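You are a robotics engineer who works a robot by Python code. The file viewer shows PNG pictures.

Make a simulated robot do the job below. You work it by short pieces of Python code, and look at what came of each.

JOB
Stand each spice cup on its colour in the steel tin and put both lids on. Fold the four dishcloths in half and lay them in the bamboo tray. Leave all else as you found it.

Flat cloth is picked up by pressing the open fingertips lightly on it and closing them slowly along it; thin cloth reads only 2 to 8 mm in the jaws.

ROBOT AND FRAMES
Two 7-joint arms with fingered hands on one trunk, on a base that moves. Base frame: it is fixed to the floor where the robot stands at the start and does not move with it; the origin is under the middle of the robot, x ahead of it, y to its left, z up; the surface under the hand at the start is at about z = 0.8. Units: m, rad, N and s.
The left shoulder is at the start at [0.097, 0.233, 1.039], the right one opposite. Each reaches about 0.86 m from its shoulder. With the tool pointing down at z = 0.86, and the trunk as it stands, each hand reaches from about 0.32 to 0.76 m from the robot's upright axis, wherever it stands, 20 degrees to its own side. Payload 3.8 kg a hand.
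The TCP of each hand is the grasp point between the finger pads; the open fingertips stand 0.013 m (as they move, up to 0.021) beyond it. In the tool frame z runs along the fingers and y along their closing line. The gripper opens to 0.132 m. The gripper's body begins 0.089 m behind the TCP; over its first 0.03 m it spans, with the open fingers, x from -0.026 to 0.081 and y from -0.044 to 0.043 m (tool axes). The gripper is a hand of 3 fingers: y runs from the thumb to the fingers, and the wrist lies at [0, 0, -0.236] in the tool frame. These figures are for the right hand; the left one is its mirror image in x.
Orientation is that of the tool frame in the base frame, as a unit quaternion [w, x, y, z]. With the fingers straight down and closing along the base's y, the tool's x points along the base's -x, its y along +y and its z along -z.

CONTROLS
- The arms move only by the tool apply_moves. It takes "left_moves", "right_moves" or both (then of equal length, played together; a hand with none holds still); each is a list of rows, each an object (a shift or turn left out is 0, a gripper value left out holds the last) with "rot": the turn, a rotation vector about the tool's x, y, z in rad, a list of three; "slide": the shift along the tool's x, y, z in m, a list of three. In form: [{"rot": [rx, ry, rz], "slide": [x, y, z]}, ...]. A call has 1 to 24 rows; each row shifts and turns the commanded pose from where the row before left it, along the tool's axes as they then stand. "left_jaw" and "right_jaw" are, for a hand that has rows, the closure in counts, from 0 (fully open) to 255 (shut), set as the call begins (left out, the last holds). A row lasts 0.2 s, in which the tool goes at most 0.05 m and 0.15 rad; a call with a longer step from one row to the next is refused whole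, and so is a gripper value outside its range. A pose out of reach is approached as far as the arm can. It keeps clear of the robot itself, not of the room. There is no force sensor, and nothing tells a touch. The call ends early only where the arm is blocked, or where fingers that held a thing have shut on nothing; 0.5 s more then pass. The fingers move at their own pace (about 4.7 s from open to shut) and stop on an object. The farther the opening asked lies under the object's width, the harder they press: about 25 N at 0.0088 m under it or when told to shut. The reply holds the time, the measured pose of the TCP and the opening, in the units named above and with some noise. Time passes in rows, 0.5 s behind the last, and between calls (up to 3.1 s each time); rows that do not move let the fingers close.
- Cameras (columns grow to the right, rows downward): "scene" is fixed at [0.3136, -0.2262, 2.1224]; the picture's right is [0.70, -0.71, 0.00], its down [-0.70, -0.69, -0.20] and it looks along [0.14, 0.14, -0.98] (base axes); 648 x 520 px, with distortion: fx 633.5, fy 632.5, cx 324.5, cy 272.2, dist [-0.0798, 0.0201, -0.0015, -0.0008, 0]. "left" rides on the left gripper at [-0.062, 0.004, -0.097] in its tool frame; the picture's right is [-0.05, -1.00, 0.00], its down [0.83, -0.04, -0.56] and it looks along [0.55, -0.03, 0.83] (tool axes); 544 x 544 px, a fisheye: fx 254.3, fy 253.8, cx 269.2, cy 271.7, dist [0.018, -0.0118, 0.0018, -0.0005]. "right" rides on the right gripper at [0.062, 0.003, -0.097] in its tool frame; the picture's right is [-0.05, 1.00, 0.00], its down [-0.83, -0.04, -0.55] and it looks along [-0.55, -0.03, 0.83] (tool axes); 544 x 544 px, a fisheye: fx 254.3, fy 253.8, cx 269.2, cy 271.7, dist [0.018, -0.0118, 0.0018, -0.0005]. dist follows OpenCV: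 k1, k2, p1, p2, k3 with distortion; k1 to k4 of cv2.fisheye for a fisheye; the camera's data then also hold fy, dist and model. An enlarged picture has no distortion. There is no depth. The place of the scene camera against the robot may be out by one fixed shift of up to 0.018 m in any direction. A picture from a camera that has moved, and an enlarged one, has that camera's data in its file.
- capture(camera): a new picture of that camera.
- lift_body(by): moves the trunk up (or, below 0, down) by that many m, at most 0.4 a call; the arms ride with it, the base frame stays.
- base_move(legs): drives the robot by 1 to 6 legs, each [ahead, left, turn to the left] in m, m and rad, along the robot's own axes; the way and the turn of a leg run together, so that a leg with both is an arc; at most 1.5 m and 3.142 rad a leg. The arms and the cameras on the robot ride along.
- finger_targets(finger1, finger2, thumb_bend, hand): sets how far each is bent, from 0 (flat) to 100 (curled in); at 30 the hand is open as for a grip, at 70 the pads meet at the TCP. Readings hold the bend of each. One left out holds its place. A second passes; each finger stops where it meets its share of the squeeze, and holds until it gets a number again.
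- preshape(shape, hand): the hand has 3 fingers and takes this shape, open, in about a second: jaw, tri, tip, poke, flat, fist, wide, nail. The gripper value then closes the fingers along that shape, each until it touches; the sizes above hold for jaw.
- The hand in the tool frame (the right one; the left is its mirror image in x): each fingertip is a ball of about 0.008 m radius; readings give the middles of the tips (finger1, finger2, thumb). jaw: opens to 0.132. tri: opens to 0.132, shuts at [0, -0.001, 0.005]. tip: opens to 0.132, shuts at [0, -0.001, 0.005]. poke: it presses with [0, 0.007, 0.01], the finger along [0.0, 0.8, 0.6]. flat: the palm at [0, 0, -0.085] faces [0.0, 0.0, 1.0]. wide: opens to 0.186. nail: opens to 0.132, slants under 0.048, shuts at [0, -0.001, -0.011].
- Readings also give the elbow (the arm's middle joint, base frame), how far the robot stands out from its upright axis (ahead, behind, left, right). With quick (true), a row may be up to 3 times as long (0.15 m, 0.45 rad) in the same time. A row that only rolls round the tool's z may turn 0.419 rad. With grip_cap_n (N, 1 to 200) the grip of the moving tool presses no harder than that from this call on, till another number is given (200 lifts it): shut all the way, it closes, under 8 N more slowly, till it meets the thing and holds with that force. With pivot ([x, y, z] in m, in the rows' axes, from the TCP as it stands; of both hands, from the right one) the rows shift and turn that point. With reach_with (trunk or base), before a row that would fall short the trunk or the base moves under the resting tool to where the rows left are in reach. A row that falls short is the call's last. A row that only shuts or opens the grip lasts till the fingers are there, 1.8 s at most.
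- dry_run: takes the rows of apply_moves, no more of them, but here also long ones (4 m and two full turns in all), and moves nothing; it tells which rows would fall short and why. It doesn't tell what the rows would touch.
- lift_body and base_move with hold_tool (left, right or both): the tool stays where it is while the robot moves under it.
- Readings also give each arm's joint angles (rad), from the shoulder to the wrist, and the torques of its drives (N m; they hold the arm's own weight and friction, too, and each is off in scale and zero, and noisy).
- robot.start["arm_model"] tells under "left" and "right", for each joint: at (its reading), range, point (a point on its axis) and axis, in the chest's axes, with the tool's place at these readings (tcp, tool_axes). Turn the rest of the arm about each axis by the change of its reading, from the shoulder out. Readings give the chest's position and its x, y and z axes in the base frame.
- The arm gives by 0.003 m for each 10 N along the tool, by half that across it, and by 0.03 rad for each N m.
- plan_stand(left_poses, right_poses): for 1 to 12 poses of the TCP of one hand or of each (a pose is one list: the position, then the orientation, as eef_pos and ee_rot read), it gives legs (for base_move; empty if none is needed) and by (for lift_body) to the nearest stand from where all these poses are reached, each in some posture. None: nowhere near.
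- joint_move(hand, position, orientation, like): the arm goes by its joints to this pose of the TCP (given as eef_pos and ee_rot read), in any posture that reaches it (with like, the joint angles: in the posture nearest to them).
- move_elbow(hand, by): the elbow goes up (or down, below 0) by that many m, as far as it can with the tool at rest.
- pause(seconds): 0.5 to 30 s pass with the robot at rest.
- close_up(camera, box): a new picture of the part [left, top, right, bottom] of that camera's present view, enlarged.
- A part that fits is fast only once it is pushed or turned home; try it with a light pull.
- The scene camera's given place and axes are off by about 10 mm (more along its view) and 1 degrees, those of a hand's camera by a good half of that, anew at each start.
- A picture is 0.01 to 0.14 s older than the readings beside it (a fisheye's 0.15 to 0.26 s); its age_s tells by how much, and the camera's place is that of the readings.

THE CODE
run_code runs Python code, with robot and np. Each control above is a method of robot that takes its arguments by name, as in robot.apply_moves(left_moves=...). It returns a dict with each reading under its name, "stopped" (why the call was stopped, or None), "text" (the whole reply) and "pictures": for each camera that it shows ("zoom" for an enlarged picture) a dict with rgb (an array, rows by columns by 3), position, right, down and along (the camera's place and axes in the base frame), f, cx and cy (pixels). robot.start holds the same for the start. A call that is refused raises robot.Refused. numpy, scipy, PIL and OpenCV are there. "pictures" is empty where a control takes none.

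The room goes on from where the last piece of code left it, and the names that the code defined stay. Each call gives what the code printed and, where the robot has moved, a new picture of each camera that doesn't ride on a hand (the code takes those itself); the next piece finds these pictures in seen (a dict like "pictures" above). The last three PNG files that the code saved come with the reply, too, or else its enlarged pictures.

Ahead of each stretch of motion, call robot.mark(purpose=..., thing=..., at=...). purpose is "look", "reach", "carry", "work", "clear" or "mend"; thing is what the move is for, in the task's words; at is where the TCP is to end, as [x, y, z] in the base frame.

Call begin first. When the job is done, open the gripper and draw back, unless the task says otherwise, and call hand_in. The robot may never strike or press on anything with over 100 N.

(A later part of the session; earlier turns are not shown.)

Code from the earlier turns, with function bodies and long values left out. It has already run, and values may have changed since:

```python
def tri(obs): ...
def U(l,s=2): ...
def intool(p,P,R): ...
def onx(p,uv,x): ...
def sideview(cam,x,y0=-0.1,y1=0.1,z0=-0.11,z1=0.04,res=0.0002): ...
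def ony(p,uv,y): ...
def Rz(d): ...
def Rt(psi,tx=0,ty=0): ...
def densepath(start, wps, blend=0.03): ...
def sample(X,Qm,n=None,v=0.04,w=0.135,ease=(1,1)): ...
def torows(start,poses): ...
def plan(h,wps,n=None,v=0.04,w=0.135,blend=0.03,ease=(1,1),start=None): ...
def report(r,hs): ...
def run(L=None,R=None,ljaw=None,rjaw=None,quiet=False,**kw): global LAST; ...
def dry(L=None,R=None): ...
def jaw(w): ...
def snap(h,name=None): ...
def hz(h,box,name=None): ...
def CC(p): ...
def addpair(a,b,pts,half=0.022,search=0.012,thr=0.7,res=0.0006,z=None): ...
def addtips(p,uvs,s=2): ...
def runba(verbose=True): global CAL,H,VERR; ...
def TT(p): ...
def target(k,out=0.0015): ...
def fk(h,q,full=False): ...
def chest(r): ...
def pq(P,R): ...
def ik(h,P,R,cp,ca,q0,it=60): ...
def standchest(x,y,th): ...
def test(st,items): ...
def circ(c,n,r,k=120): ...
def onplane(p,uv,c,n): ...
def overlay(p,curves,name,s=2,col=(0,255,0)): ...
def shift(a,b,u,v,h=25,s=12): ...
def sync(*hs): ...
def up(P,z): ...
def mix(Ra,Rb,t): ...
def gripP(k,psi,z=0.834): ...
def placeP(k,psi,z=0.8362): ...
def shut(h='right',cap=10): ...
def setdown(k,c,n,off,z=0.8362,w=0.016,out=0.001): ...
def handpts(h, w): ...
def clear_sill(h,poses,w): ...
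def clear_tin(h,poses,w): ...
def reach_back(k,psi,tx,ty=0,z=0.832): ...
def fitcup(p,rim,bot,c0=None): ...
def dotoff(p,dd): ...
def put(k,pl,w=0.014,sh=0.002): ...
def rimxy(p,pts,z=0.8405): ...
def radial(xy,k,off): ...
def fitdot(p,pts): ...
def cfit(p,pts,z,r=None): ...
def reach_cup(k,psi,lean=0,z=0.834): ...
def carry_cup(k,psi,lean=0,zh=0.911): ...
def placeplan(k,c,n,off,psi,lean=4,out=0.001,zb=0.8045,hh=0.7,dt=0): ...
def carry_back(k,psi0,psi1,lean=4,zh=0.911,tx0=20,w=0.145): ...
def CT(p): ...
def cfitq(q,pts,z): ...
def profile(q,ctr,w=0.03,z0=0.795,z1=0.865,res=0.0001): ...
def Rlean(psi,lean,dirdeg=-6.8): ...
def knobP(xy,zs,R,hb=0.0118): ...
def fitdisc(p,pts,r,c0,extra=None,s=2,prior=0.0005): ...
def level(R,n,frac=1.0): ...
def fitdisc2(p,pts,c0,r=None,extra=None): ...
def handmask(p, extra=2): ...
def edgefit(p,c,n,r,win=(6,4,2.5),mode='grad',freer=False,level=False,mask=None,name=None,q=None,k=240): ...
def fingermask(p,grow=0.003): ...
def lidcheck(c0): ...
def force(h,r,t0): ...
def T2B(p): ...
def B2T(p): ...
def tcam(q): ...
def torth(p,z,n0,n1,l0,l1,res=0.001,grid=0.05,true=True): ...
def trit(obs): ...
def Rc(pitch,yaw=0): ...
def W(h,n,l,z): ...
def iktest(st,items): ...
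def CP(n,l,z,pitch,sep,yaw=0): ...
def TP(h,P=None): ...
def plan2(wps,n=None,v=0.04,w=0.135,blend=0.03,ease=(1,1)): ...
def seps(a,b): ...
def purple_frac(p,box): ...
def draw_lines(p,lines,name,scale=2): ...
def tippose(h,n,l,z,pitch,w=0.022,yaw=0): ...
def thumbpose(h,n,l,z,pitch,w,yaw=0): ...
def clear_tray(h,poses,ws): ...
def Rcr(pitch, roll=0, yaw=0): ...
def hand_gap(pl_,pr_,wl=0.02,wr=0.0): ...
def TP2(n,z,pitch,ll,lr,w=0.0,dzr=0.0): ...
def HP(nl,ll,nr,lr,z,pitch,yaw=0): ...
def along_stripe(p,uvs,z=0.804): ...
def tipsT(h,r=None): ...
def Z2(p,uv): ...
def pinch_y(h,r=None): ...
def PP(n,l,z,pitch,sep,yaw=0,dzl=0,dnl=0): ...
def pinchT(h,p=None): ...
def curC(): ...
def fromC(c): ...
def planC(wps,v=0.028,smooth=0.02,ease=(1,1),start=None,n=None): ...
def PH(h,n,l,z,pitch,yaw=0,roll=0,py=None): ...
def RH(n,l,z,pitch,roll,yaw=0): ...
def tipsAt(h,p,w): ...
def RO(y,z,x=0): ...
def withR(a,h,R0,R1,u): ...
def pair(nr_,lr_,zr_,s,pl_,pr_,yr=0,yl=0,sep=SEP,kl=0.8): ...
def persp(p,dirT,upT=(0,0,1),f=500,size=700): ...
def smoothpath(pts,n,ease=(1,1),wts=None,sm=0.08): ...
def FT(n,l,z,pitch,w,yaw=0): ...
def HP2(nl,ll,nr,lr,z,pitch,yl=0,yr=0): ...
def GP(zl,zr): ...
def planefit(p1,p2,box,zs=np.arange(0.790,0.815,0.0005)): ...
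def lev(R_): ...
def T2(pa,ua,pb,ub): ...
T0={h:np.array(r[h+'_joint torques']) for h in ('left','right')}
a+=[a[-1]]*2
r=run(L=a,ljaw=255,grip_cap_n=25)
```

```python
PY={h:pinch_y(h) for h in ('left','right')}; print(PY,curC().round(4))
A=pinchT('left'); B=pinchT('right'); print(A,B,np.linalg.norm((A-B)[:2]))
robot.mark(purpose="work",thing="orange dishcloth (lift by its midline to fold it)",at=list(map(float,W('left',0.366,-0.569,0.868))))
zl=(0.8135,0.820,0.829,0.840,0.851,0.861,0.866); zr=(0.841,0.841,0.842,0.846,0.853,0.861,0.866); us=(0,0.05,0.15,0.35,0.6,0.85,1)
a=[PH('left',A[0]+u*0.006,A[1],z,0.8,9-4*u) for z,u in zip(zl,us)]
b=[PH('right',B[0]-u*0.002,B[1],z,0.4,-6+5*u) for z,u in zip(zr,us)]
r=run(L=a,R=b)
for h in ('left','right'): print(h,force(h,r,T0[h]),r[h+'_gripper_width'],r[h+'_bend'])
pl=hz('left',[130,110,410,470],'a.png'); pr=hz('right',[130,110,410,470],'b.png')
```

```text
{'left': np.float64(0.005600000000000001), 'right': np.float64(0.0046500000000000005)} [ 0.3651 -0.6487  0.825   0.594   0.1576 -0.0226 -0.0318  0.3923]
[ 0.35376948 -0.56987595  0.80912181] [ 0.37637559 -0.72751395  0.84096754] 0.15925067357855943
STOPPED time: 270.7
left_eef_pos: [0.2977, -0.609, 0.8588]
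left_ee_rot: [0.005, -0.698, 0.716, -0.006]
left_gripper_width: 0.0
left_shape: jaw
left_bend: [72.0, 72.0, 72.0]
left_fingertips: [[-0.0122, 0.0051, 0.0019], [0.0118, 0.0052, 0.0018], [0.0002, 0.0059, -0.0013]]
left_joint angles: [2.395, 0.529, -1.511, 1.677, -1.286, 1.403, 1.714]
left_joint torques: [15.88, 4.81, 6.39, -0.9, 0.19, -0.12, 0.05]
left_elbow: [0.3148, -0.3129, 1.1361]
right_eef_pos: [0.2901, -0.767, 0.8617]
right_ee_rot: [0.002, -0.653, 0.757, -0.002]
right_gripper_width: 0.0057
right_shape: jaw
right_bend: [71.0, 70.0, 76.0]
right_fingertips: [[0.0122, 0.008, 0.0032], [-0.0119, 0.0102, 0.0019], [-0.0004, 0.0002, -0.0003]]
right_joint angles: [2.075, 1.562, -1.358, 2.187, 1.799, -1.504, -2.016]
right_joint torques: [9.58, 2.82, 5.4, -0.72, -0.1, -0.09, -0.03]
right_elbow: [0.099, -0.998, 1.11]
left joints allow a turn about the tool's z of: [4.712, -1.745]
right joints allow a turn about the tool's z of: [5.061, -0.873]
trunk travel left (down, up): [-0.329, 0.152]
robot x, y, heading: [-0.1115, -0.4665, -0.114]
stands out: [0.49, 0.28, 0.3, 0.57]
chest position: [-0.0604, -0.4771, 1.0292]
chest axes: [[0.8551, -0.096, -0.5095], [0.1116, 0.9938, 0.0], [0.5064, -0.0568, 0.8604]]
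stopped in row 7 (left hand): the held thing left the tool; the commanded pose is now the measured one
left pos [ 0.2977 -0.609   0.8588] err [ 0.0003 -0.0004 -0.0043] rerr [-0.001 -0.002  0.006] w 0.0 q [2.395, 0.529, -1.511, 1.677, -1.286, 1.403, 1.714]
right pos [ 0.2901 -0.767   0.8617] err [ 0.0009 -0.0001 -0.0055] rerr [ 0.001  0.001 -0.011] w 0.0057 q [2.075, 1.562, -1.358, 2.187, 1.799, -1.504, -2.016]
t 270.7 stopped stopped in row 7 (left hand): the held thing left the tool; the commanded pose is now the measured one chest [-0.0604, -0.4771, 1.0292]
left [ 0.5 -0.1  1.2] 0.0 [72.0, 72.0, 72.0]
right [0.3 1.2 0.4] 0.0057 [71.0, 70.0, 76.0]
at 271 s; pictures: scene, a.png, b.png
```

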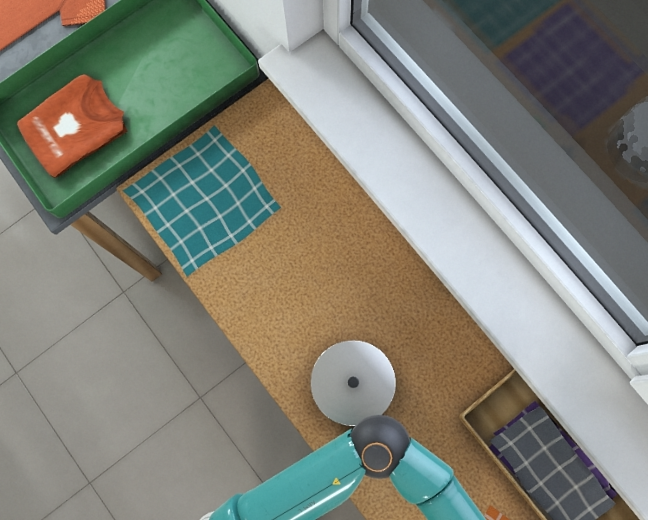

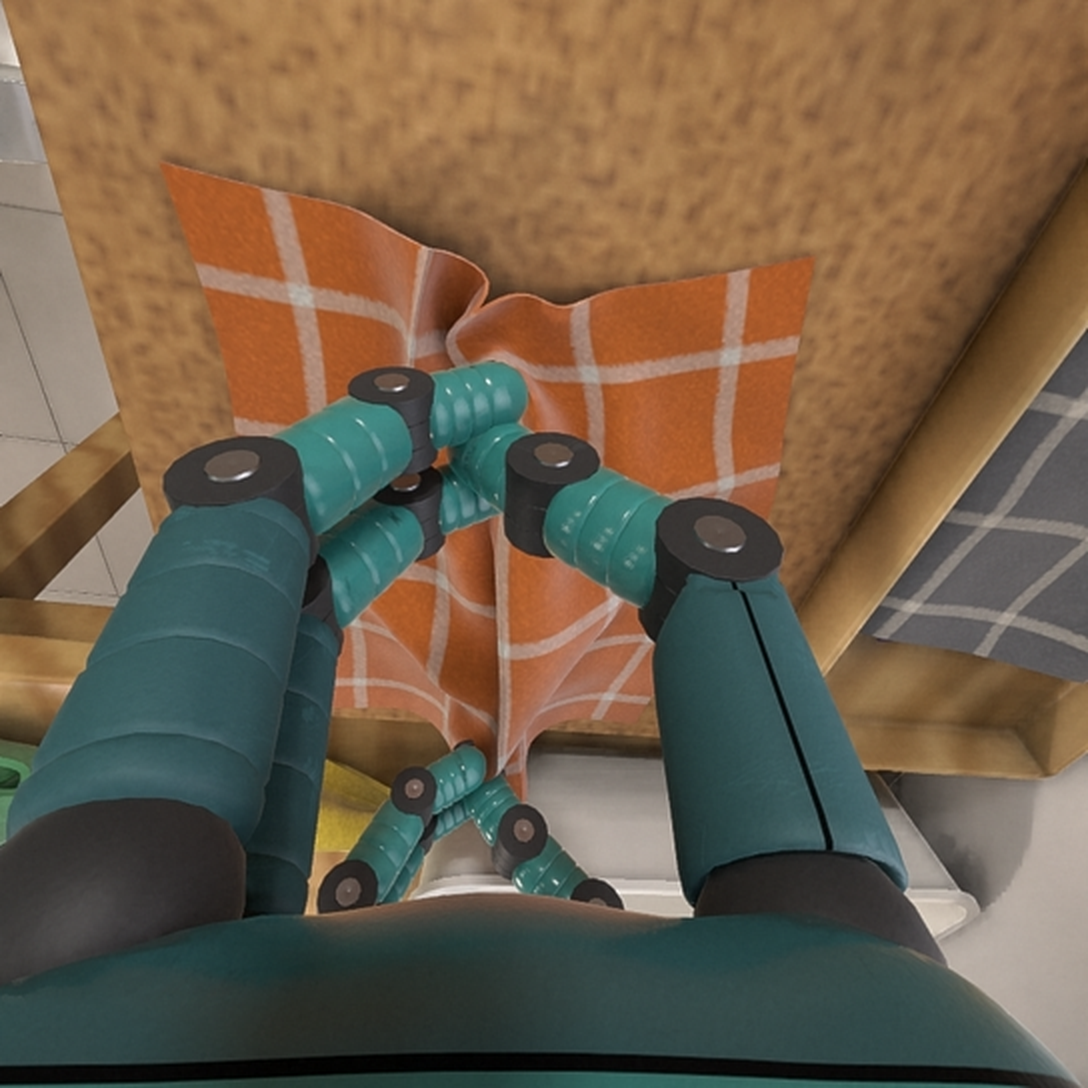

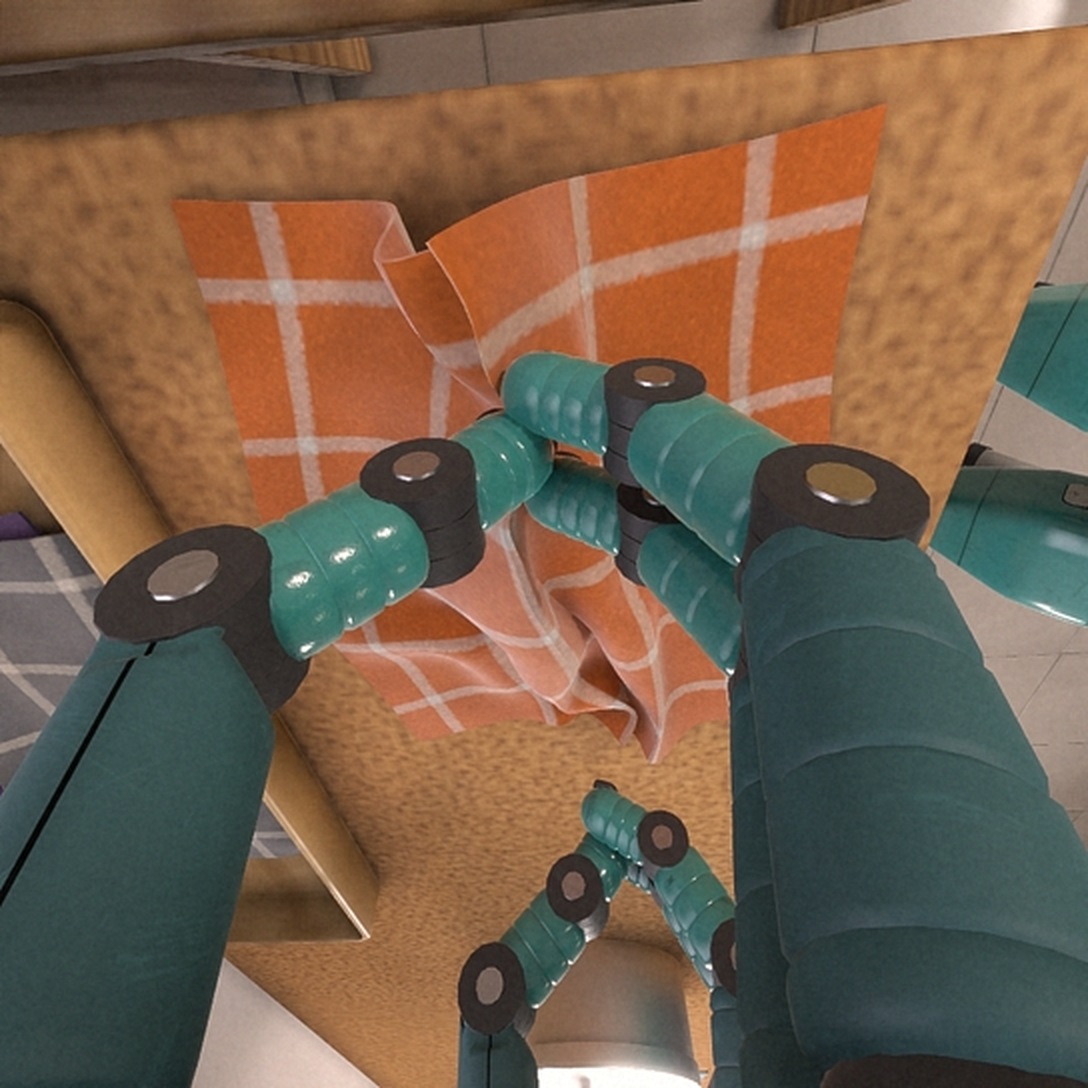

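```python
pl=hz('left',[200,170,330,300],'a.png'); pl2=hz('left',[200,290,330,420],'b.png'); pr=hz('right',[240,290,350,400],'c.png')
```

```text
at 271 s; pictures: a.png, b.png, c.png
```

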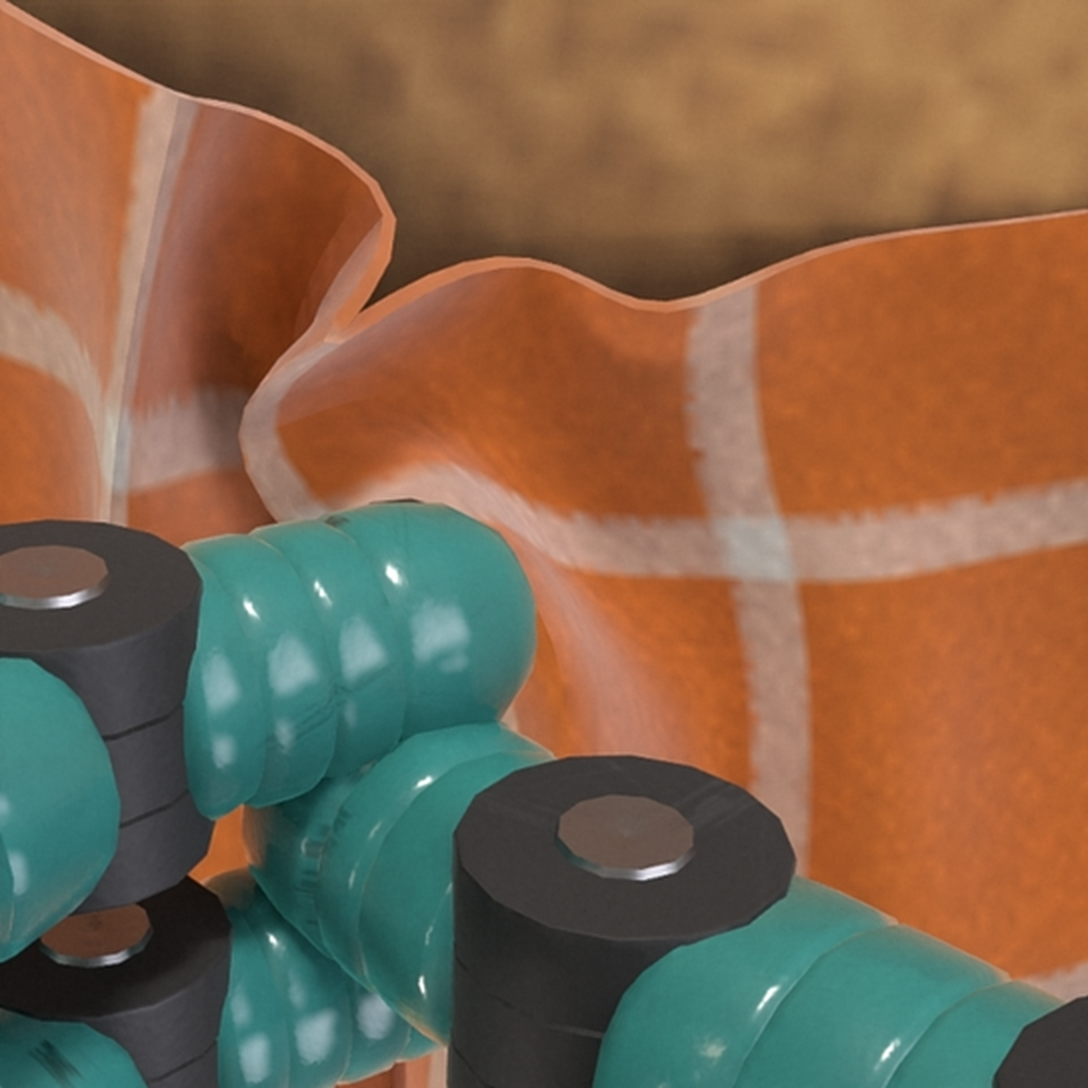

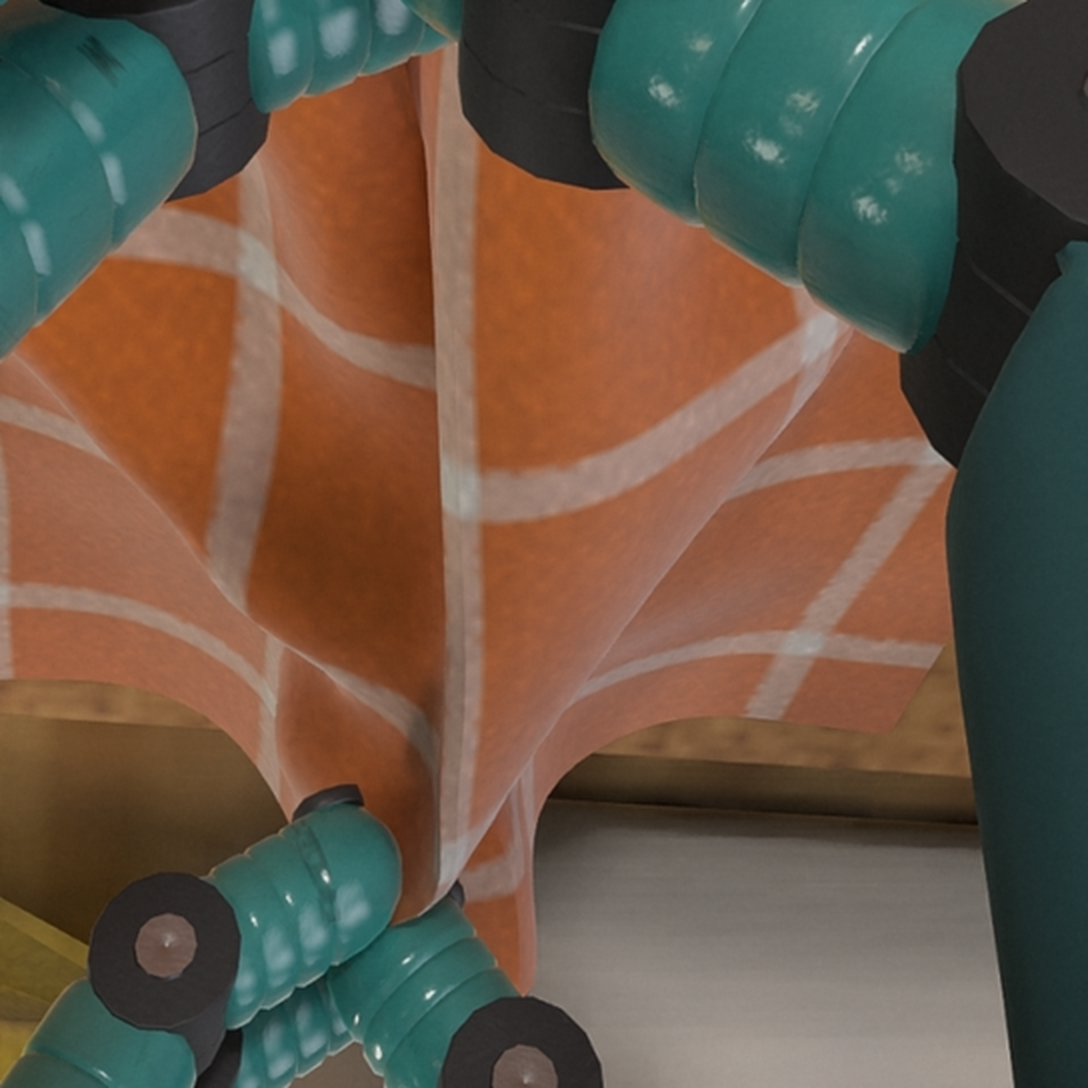

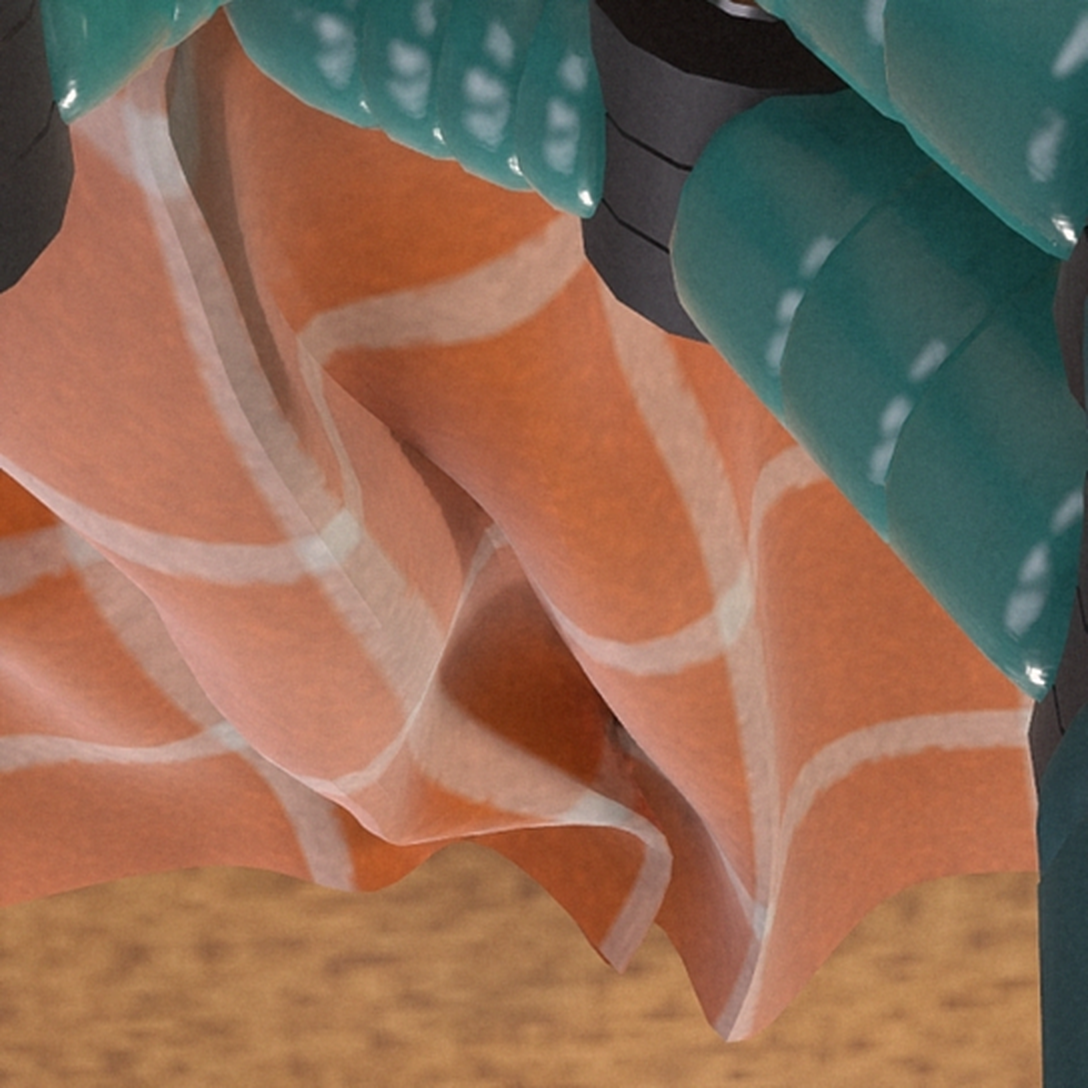

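```python
qa=tcam(CC(pl)); qb=tcam(CC(pl2)); qc=tcam(CC(pr))
for nm,q,u1,u2 in [('mid@edge',qa,[335,335],[620,960]),('mid bend',qa,[255,430],[660,855]),('near@edge',qa,[170,95],[735,1035]),('near x1',qa,[112,470],[760,915]),('far@edge',qa,[725,300],[335,888]),('far x1',qa,[760,545],[230,740]),('mid x3',qb,[460,495],[325,545]),('near x3',qb,[258,265],[733,612]),('mid x4',qb,[452,855],[152,155])]:
    X,e=tri([(q,U([u1])),(qc,U([u2]))]); print(nm,X.round(4),np.round(e,4))
print(pinchT('right'),pinchT('left'))
```

```text
mid@edge [ 0.3525 -0.5517  0.8268] [0.0014 0.0014]
mid bend [ 0.3472 -0.562   0.8211] [0.001 0.001]
near@edge [ 0.34   -0.5368  0.8275] [0.0016 0.0016]
near x1 [ 0.3378 -0.5635  0.8289] [0.0009 0.0009]
far@edge [ 0.3824 -0.5484  0.8154] [0.0004 0.0004]
far x1 [ 0.3914 -0.5704  0.8105] [0.0006 0.0006]
mid x3 [ 0.3755 -0.6542  0.8506] [0.0002 0.0002]
near x3 [ 0.3486 -0.6335  0.8427] [0.0044 0.0044]
mid x4 [ 0.3814 -0.7026  0.8609] [0.0008 0.0008]
[ 0.37527928 -0.7275008   0.86047376] [ 0.36015291 -0.57022523  0.86171279]
at 271 s; pictures: none, as the robot has not moved
```

```python
PY['left']=0
robot.mark(purpose="mend",thing="orange dishcloth (smooth the rucks at its left end)",at=list(map(float,W('left',0.352,-0.570,0.8118))))
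B=pinchT('right'); A=TP('left'); print(A,B)
a=[PH('left',n_,l_,z,1.5,7) for n_,l_,z in ((0.365,-0.570,0.861),(0.362,-0.570,0.859),(0.359,-0.571,0.856),(0.356,-0.572,0.853),(0.354,-0.572,0.850),(0.353,-0.573,0.847),(0.352,-0.573,0.843),(0.352,-0.573,0.838),(0.352,-0.573,0.831),(0.352,-0.573,0.823),(0.352,-0.573,0.816),(0.352,-0.573,0.8122))]
u=np.clip(np.linspace(0.05,1.1,len(a)),0,1); u=u*u*(3-2*u)
b=[PH('right',B[0]+0.001*t,B[1]-0.008*t,B[2]+(0.838-B[2])*t,0.4,-2) for t in u]
r=run(L=a,R=b,ljaw=jaw(0.064))
for h in ('left','right'): print(h,force(h,r,T0[h]),r[h+'_gripper_width'],tipsT(h).round(4).tolist())
pl=hz('left',[130,110,410,470],'a.png'); pr=hz('right',[220,300,360,440],'b.png')
```

```text
[ 0.36572792 -0.56970394  0.8618    ] [ 0.37527928 -0.7275008   0.86047376]
12 rows
left pos [ 0.2827 -0.6107  0.812 ] err [-0.001  -0.0001  0.0028] rerr [-0.001  0.002 -0.004] w 0.0641 q [2.34, 0.489, -1.566, 1.733, -1.374, 1.328, 1.819]
right pos [ 0.2899 -0.7751  0.8399] err [-0.0002 -0.      0.0007] rerr [-0.001 -0.    -0.002] w 0.0057 q [2.021, 1.574, -1.375, 2.192, 1.752, -1.459, -2.025]
t 273.4 stopped None chest [-0.0608, -0.4769, 1.0293]
left [-0.1 -1.7 -6.3] 0.0641 [[0.3119, -0.5652, 0.8052], [0.3148, -0.5893, 0.8062], [0.3942, -0.5677, 0.8092]]
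right [ 1.2  0.9 -0.6] 0.0057 [[0.3712, -0.7472, 0.8367], [0.3699, -0.7231, 0.8379], [0.3794, -0.7349, 0.8402]]
at 273 s; pictures: scene, a.png, b.png
```

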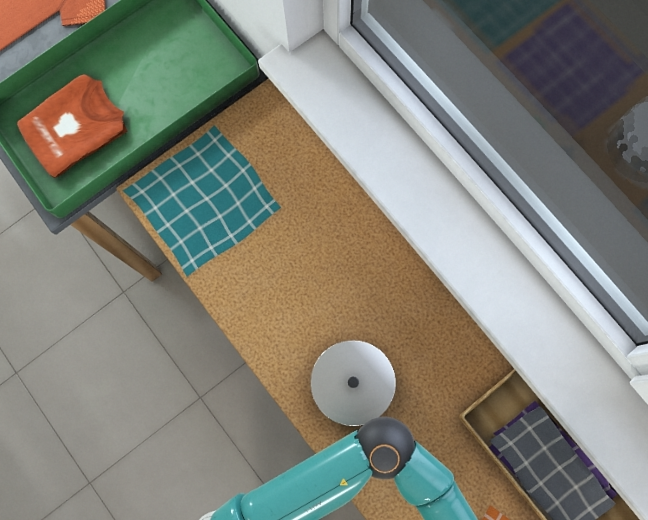

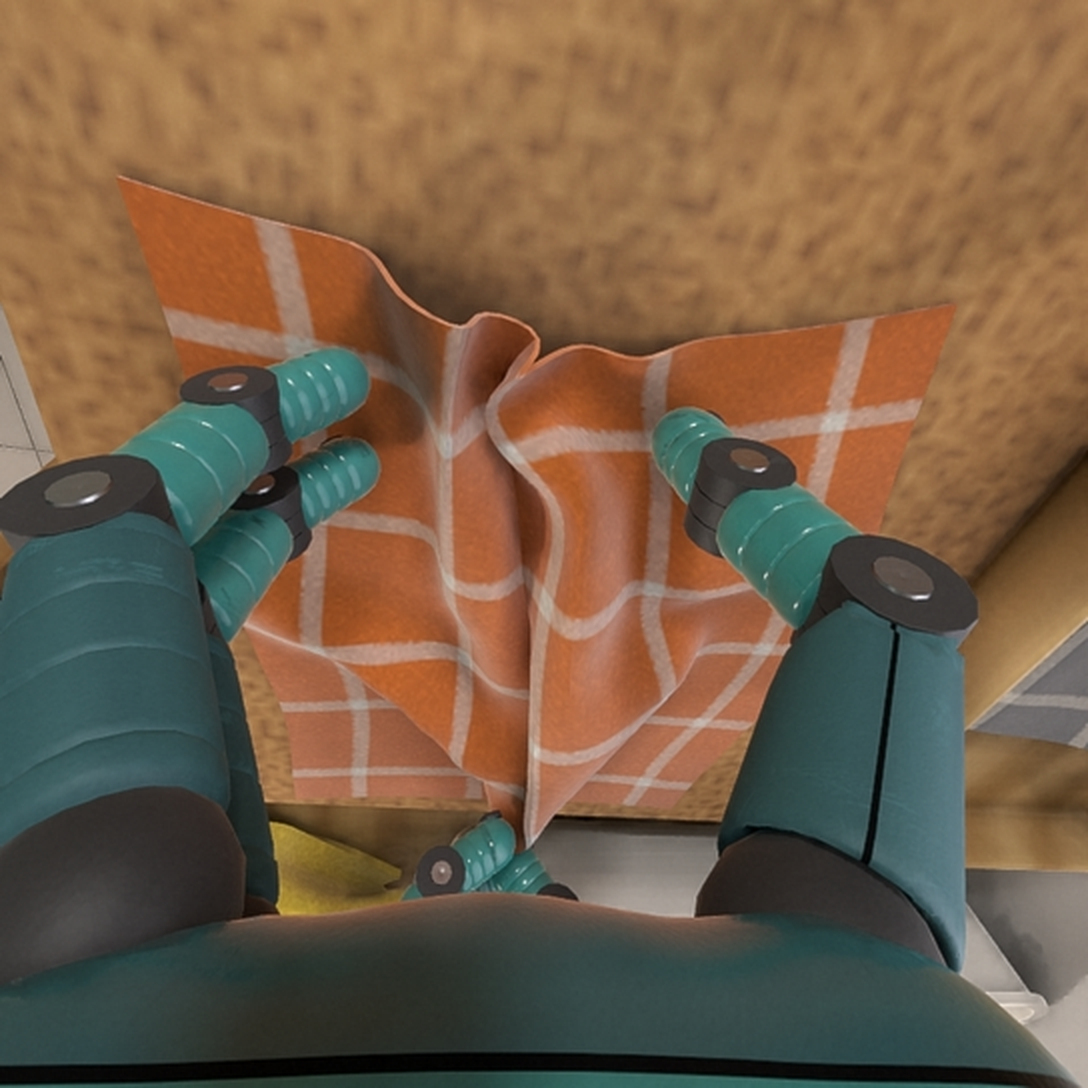

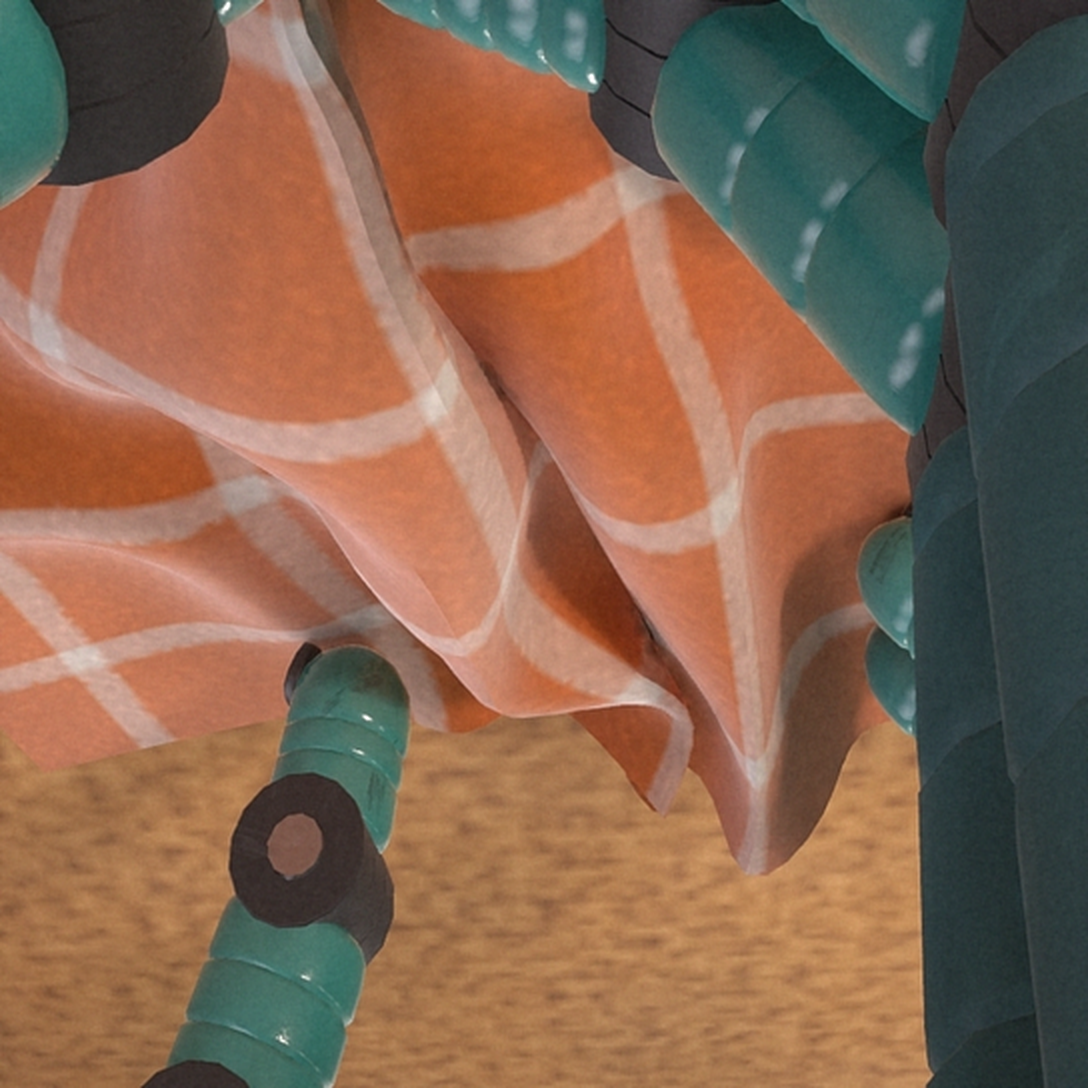

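```python
robot.mark(purpose="mend",thing="orange dishcloth (smooth the rucks at its left end)",at=list(map(float,W('left',0.356,-0.571,0.826))))
a=[PH('left',n_,l_,z,0.3,7) for n_,l_,z in ((0.352,-0.573,0.8112),(0.3525,-0.573,0.8112),(0.353,-0.572,0.8112),(0.3535,-0.571,0.8112),(0.354,-0.570,0.8112),(0.3545,-0.569,0.8112),(0.355,-0.568,0.8112),(0.355,-0.568,0.8112))]
r=run(L=a,ljaw=jaw(0.102))
for h in ('left','right'): print(h,force(h,r,T0[h]),r[h+'_gripper_width'],tipsT(h).round(4).tolist())
pl=hz('left',[130,110,410,470],'a.png'); pr=hz('right',[220,300,360,440],'b.png')
```

```text
8 rows
left pos [ 0.2851 -0.6068  0.8107] err [-0.0021 -0.0008  0.0025] rerr [0.003 0.014 0.002] w 0.0675 q [2.325, 0.503, -1.56, 1.717, -1.349, 1.333, 1.789]
t 275.5 stopped None chest [-0.0608, -0.4771, 1.0292]
left [ 2.5  0.3 -4.4] 0.0675 [[0.3047, -0.5629, 0.8058], [0.3093, -0.5858, 0.8058], [0.3892, -0.5652, 0.8064]]
right [0.2 0.8 0.4] 0.0057 [[0.3711, -0.7474, 0.8365], [0.3698, -0.7233, 0.8377], [0.3794, -0.7351, 0.84]]
at 276 s; pictures: scene, a.png, b.png
```

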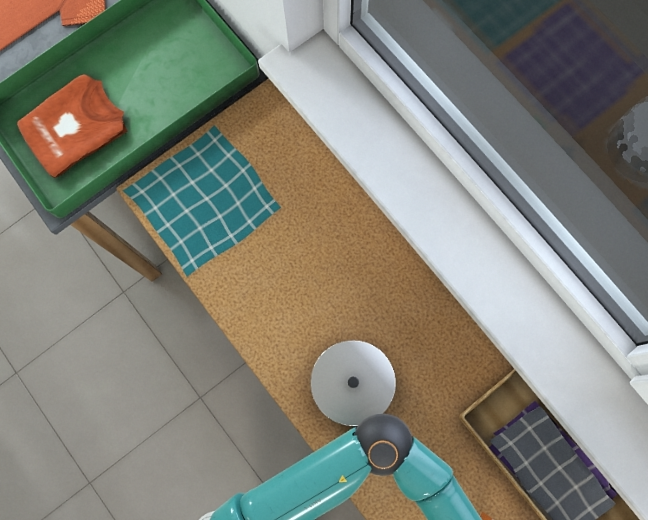

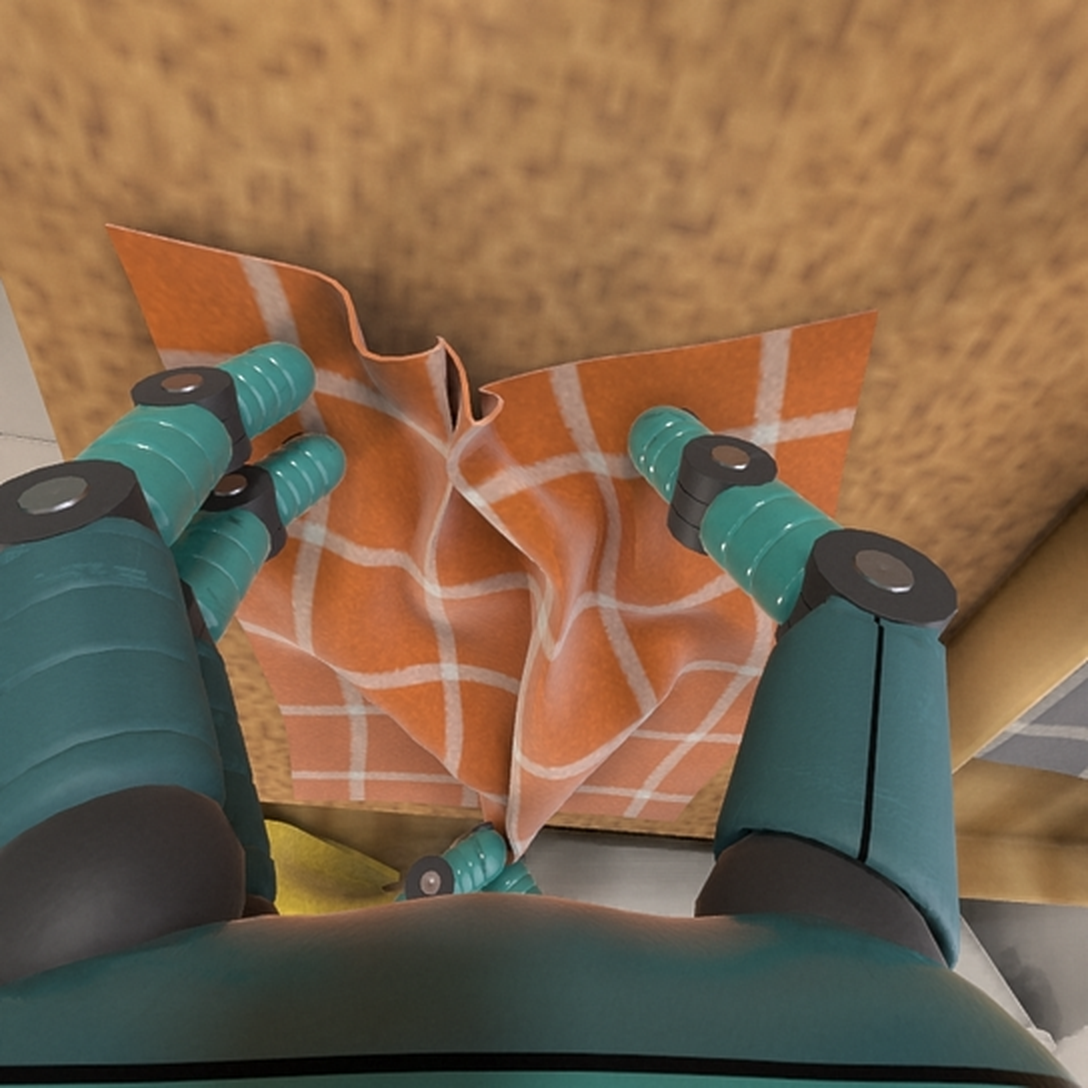

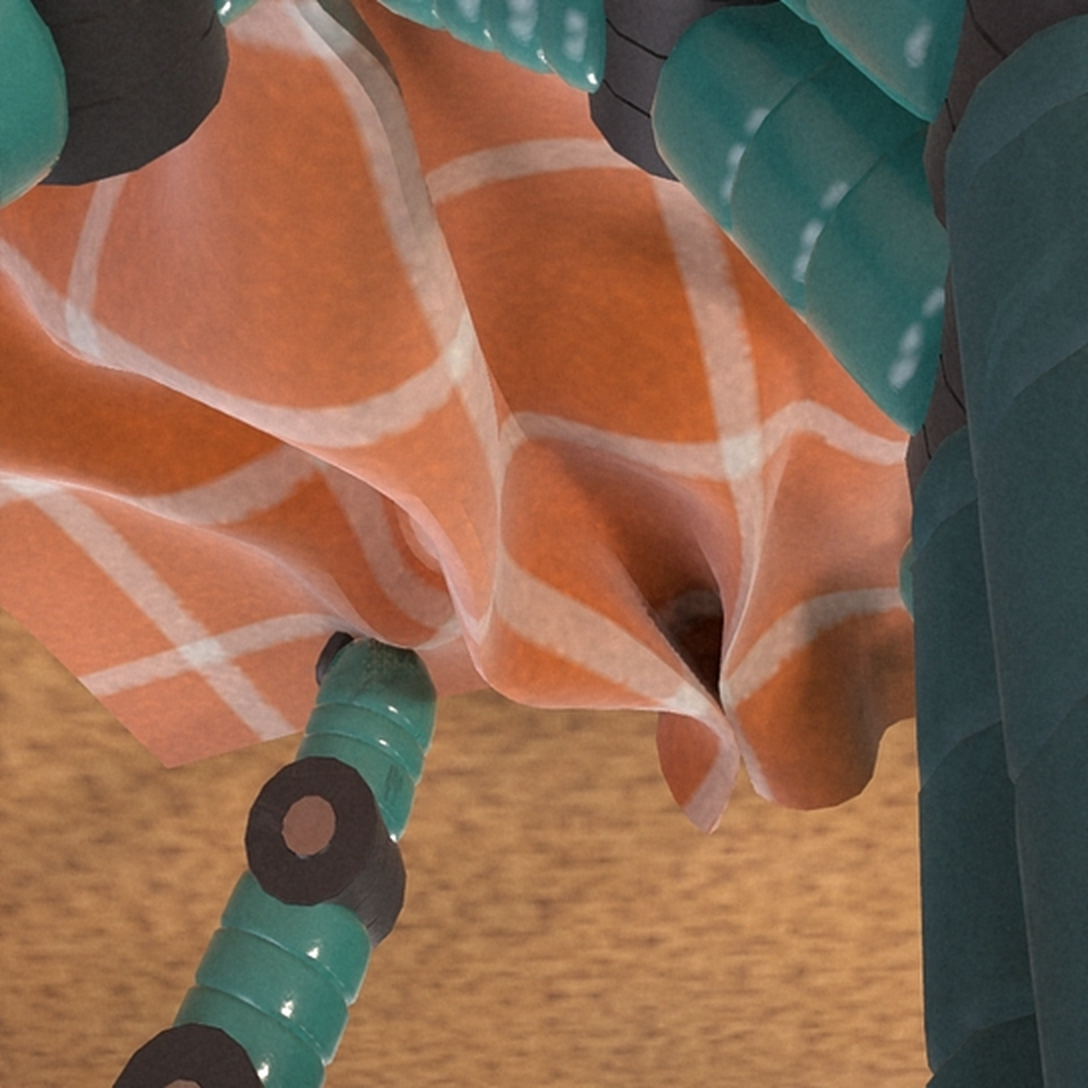

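```python
print(r['text'][:900])
p=snap('left','a.png')
```

```text
time: 275.5
left_eef_pos: [0.2851, -0.6068, 0.8107]
left_ee_rot: [0.002, 0.709, -0.705, -0.004]
left_gripper_width: 0.0675
left_shape: jaw
left_bend: [45.0, 46.0, 53.0]
left_fingertips: [[-0.012, 0.0491, 0.0054], [0.0112, 0.0474, 0.0053], [0.0007, -0.0345, 0.004]]
left_joint angles: [2.325, 0.503, -1.56, 1.717, -1.349, 1.333, 1.789]
left_joint torques: [14.17, 4.82, 4.29, -0.61, -0.93, 0.02, 0.1]
left_elbow: [0.321, -0.3169, 1.11]
right_eef_pos: [0.2898, -0.7753, 0.8397]
right_ee_rot: [0.002, -0.65, 0.76, -0.003]
right_gripper_width: 0.0057
right_shape: jaw
right_bend: [71.0, 70.0, 76.0]
right_fingertips: [[0.0122, 0.008, 0.0032], [-0.0119, 0.0102, 0.0019], [-0.0004, 0.0002, -0.0003]]
right_joint angles: [2.021, 1.574, -1.375, 2.192, 1.752, -1.459, -2.025]
right_joint torques: [9.48, 3.05, 5.34, -0.72, -0.05, -0.03, -0.05]
right_elbow: [0.095, -1.001, 1.103]
left joints allow a turn abou
at 276 s; pictures: a.png
```

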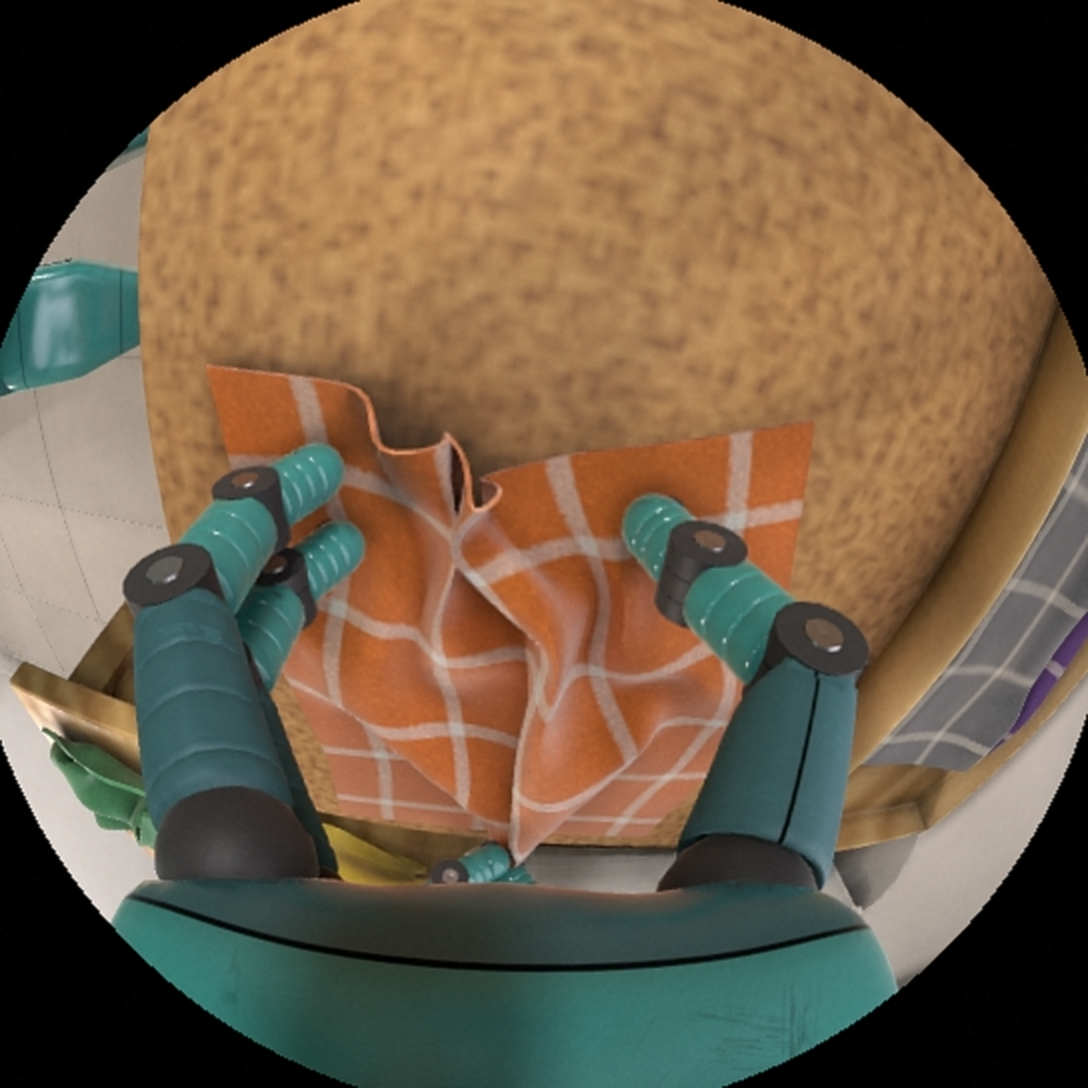

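```python
a=[PH('left',0.355,-0.568,z,0.3,7) for z in (0.8120,0.8126,0.8131,0.8135,0.8139,0.8143)]
r=run(L=a)
for h in ('left','right'): print(h,force(h,r,T0[h]),r[h+'_gripper_width'],r[h+'_bend'],tipsT(h).round(4).tolist())
pl=hz('left',[110,110,430,470],'a.png'); pr=hz('right',[220,300,360,440],'b.png')
```

```text
6 rows
left pos [ 0.2872 -0.6061  0.8113] err [-0.     -0.0001  0.    ] rerr [0.001 0.004 0.002] w 0.0958 q [2.328, 0.504, -1.562, 1.721, -1.356, 1.335, 1.792]
t 277.3 stopped None chest [-0.0604, -0.4771, 1.0292]
left [-0.3 -0.2  0.6] 0.0958 [37.0, 37.0, 42.0] [[0.293, -0.563, 0.8057], [0.2957, -0.5873, 0.8064], [0.4151, -0.5607, 0.8082]]
right [0.7 0.2 0.1] 0.0057 [71.0, 70.0, 76.0] [[0.3715, -0.7474, 0.8365], [0.3702, -0.7232, 0.8377], [0.3798, -0.7351, 0.84]]
at 277 s; pictures: scene, a.png, b.png
```

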